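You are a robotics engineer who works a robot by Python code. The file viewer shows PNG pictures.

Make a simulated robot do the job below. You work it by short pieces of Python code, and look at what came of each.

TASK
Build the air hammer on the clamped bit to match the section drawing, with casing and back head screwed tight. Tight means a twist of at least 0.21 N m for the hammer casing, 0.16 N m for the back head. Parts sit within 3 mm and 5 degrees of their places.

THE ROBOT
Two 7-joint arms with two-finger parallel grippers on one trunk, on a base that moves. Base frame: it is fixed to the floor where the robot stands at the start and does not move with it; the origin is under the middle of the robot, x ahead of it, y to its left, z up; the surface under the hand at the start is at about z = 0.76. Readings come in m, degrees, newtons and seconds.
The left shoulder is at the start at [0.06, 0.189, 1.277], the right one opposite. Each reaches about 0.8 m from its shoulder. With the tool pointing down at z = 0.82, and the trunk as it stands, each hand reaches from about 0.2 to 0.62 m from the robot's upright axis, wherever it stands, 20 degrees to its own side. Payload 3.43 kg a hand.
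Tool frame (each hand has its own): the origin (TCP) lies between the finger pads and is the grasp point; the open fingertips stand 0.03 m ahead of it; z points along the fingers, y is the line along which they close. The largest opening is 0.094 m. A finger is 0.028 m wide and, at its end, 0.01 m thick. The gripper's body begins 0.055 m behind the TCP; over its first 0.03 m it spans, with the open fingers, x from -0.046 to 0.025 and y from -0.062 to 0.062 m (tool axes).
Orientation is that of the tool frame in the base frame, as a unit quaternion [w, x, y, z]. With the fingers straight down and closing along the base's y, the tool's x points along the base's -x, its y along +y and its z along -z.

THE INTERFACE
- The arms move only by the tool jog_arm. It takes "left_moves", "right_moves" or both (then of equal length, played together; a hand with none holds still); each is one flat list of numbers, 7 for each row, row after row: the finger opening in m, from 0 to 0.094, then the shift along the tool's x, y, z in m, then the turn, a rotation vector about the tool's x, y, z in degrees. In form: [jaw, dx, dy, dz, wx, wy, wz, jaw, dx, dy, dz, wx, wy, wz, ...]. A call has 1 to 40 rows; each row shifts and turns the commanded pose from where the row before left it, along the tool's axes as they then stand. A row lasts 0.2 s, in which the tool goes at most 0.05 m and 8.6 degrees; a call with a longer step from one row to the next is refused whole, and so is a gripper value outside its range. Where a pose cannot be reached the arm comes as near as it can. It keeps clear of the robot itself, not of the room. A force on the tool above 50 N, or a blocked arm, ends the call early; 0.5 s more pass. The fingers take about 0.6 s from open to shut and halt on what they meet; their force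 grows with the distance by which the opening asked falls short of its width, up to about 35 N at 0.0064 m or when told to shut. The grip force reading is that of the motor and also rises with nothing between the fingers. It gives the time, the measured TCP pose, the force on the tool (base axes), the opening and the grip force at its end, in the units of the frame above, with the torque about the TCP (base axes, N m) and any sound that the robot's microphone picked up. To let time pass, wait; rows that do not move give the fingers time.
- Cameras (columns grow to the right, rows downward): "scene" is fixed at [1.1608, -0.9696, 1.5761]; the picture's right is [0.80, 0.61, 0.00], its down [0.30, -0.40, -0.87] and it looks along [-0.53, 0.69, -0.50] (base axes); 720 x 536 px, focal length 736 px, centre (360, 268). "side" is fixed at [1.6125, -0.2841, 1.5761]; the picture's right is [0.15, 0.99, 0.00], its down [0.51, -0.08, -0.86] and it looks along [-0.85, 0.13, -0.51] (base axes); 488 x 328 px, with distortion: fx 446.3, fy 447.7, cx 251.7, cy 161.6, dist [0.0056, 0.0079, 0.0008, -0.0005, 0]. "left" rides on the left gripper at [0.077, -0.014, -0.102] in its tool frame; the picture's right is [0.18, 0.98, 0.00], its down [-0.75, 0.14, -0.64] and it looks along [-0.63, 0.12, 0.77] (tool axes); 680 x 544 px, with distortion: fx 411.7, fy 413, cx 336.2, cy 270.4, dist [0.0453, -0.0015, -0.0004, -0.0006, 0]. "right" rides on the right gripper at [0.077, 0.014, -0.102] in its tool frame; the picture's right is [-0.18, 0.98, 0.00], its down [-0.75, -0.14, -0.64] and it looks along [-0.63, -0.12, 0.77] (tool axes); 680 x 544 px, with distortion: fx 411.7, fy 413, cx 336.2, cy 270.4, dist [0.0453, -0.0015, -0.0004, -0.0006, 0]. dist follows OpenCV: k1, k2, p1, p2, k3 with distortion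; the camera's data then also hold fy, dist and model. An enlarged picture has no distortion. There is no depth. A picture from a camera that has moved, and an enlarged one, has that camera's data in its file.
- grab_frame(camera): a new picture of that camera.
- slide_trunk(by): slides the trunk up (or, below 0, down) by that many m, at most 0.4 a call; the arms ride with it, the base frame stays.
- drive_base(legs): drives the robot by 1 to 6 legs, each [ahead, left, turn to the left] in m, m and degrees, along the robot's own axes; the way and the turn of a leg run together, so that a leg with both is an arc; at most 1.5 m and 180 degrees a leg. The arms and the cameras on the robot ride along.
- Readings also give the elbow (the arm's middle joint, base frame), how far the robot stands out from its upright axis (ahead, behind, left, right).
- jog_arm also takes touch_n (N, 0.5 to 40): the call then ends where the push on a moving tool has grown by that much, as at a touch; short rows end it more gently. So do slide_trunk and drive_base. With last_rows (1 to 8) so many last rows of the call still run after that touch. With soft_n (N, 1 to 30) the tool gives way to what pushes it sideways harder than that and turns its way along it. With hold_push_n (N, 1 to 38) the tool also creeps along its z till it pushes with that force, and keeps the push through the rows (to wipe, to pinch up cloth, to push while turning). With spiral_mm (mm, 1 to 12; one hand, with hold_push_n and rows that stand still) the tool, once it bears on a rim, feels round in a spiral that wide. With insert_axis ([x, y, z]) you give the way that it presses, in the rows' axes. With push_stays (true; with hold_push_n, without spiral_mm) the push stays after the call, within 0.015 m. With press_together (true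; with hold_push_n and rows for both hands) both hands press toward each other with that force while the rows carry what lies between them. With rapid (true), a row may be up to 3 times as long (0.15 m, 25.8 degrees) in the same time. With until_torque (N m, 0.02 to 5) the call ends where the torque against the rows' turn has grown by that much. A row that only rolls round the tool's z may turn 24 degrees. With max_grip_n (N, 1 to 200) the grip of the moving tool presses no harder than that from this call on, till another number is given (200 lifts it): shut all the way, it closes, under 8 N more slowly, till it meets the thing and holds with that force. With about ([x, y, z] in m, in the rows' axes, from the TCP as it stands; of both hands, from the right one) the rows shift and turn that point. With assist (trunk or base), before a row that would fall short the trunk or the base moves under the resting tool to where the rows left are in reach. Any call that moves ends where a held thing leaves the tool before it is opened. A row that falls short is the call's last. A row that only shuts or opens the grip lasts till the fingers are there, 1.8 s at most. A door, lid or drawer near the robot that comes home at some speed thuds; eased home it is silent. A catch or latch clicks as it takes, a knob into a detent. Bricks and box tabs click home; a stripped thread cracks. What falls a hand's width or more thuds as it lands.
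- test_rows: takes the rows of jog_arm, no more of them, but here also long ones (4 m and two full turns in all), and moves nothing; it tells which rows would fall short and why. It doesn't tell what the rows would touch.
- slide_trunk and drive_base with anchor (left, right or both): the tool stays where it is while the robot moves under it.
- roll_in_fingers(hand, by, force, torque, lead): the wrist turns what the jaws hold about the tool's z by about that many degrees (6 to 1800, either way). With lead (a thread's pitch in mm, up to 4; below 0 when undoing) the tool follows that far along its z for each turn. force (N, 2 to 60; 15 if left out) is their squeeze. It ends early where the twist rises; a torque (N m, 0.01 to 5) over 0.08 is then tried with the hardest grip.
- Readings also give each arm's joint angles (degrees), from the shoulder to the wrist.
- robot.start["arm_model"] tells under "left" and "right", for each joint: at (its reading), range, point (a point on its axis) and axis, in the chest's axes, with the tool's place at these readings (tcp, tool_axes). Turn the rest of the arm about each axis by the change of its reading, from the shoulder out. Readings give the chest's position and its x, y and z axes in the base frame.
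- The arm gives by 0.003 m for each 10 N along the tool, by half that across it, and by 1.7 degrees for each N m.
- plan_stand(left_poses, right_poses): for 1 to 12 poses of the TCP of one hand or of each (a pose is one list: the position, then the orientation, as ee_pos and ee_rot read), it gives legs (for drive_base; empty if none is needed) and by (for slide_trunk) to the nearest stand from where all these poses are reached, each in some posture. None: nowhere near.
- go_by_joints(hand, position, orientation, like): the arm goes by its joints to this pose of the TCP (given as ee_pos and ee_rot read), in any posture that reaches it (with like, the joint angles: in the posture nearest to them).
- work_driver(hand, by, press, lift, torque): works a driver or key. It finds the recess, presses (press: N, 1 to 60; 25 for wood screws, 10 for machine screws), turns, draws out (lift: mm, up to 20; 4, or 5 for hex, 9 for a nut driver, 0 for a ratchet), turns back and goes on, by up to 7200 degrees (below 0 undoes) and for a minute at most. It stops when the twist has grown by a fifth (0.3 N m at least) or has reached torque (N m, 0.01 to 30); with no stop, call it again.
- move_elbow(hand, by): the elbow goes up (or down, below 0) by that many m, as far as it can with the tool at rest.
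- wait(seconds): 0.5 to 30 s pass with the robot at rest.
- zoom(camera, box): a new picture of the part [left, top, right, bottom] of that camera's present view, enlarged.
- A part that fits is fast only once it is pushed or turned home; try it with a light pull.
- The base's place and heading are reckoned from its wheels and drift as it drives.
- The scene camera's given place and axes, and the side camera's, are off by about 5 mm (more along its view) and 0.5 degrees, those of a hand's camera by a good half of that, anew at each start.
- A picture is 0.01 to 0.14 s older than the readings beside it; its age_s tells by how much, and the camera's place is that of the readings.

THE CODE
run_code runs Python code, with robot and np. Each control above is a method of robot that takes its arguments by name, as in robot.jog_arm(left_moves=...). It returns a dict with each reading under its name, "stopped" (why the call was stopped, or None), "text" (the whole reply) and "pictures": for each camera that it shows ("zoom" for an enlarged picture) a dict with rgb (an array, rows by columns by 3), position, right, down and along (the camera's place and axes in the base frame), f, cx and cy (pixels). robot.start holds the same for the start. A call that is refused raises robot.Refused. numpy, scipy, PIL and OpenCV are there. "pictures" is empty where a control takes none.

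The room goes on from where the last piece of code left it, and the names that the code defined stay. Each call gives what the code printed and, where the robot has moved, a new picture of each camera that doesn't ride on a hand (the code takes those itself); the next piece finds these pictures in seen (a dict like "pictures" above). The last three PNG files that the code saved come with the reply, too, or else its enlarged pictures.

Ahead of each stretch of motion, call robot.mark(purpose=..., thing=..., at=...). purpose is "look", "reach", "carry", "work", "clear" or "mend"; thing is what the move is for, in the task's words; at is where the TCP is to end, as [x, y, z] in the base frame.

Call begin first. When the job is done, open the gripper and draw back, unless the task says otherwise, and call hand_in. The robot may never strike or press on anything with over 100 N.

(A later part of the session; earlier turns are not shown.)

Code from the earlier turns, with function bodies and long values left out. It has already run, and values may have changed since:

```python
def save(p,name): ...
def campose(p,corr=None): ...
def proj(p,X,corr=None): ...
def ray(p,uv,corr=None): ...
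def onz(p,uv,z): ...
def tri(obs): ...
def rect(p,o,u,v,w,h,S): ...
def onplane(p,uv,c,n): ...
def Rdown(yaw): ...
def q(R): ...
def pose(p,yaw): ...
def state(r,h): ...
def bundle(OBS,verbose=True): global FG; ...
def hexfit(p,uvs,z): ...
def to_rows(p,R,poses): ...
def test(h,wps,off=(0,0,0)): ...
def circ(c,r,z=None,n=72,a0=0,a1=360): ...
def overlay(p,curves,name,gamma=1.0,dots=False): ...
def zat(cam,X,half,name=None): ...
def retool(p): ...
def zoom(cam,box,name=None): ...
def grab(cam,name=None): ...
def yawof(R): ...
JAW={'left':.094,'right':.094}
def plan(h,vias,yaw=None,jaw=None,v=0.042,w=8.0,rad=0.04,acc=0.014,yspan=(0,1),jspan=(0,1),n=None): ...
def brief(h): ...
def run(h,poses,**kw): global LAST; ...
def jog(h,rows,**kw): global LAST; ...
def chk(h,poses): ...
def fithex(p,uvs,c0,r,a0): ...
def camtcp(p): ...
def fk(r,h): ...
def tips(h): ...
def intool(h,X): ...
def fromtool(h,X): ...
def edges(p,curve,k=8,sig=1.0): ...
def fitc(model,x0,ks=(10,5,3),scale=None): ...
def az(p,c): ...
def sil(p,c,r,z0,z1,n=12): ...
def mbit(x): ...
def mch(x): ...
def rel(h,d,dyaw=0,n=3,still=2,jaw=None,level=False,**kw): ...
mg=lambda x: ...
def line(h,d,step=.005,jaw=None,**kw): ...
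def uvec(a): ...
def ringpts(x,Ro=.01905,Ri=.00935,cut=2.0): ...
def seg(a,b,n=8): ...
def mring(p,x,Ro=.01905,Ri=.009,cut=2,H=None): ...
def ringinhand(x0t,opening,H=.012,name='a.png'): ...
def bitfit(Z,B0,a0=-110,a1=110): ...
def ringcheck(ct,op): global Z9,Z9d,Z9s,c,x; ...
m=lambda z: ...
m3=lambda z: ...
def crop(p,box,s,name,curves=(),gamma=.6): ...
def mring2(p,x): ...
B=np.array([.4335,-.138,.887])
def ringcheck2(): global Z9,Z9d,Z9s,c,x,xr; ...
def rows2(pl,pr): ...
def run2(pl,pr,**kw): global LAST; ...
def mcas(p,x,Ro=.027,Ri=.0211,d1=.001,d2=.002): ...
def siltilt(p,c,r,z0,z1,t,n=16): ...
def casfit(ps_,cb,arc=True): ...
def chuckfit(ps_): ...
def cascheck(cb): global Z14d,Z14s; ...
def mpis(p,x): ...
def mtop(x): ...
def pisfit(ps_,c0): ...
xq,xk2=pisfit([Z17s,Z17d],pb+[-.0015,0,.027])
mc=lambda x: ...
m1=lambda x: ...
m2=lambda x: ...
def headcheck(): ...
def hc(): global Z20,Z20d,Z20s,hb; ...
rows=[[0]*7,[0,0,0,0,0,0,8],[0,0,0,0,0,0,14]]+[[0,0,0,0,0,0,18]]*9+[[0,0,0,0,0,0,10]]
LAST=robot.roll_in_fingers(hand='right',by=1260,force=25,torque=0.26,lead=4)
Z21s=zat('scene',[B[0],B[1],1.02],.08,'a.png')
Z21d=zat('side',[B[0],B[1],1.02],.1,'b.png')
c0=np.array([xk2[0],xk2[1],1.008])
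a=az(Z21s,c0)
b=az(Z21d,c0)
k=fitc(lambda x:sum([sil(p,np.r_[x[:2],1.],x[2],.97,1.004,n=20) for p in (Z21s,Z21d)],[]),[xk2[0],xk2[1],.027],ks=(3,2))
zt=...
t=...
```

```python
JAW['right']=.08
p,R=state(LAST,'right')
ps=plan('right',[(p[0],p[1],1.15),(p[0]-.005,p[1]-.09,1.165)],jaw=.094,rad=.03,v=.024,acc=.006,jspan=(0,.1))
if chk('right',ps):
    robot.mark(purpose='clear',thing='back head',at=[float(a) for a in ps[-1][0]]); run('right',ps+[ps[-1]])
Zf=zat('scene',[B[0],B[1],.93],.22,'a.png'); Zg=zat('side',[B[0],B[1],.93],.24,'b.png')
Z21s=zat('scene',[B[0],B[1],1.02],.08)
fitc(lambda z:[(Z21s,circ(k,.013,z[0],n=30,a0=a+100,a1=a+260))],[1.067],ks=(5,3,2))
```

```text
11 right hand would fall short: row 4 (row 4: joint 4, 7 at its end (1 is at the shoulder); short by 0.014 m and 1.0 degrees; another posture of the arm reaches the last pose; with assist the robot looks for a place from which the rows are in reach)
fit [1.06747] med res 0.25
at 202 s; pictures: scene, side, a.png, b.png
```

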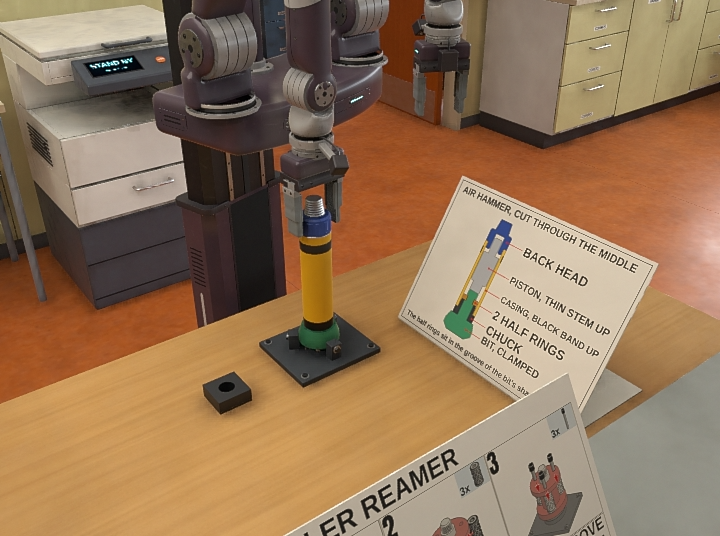

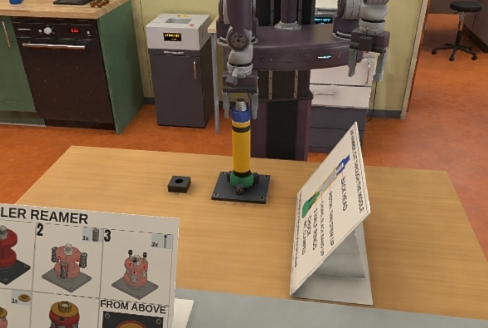

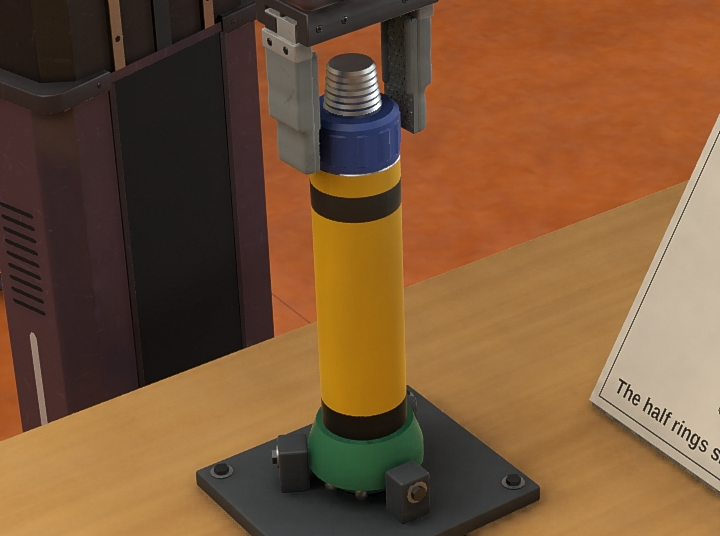

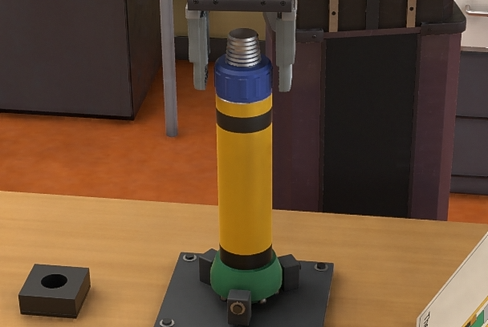

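```python
p,R=state(LAST,'right')
robot.mark(purpose='clear',thing='back head',at=[float(p[0]),float(p[1]),float(p[2])+.125])
jog('right',[[.094,0,0,0,0,0,0]])
LAST=robot.slide_trunk(by=.125); brief('right'); brief('left')
Zf=zat('scene',[B[0],B[1],.96],.27,'a.png'); Zg=zat('side',[B[0],B[1],.96],.3,'b.png')
Z21s=zat('scene',[B[0],B[1],1.02],.08)
fitc(lambda z:[(Z21s,circ(k,.013,z[0],n=30,a0=a+100,a1=a+260))],[1.067],ks=(5,3,2))
```

```text
t 202.8 right [ 0.4321 -0.1373  1.0443] yaw 168.4 tilt [-0.66  0.3 ] F [0.4, -0.5, 0.4] T [0.0, 0.0, 0.0] w 0.0938 gf 0.1 stopped None
   {'left_mean force': [-0.1, -0.25, 0.31], 'right_mean force': [0.04, -0.26, -0.12], "right joints allow a turn about the tool's z of": [150.0, -350.0]}
t 204.8 right [ 0.4332 -0.1388  1.1676] yaw 168.4 tilt [-0.55  0.29] F [-0.4, -0.7, -0.3] T [0.01, 0.0, -0.01] w 0.0938 gf 0.1 stopped None
t 204.8 left [0.4484 0.2189 1.2731] yaw -40.0 tilt [ 0.14 -0.29] F [-0.1, 0.2, 0.6] T [-0.02, -0.02, -0.05] w 0.0681 gf 0.1 stopped None
fit [1.06747] med res 0.26
at 205 s; pictures: scene, side, a.png, b.png
```

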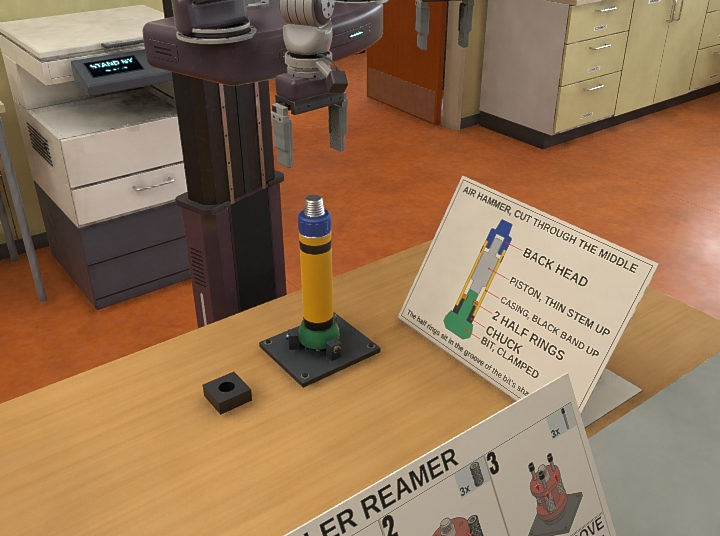

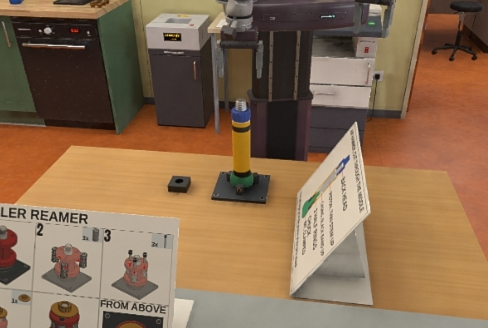

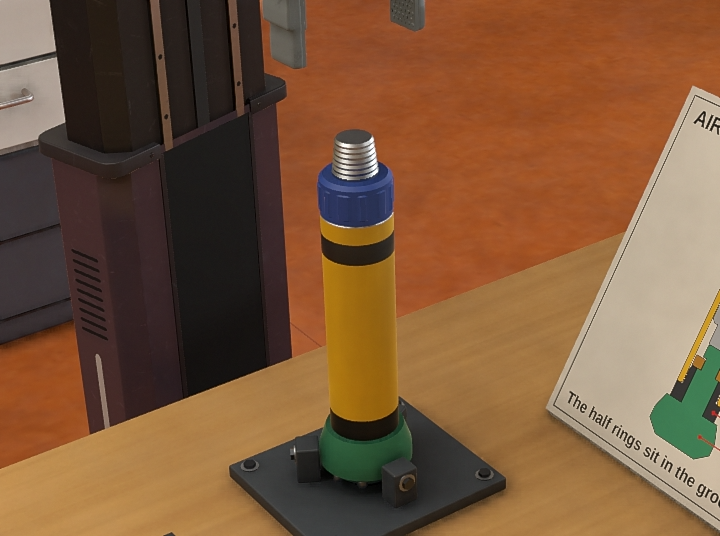

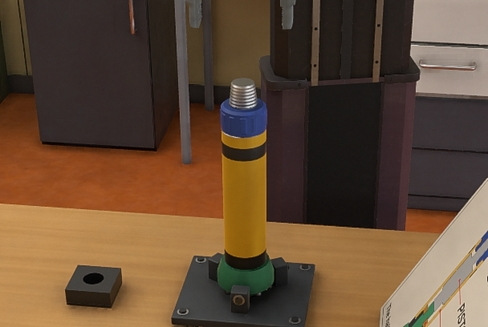

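Request:
hand_in()

```text
Handed in.
```

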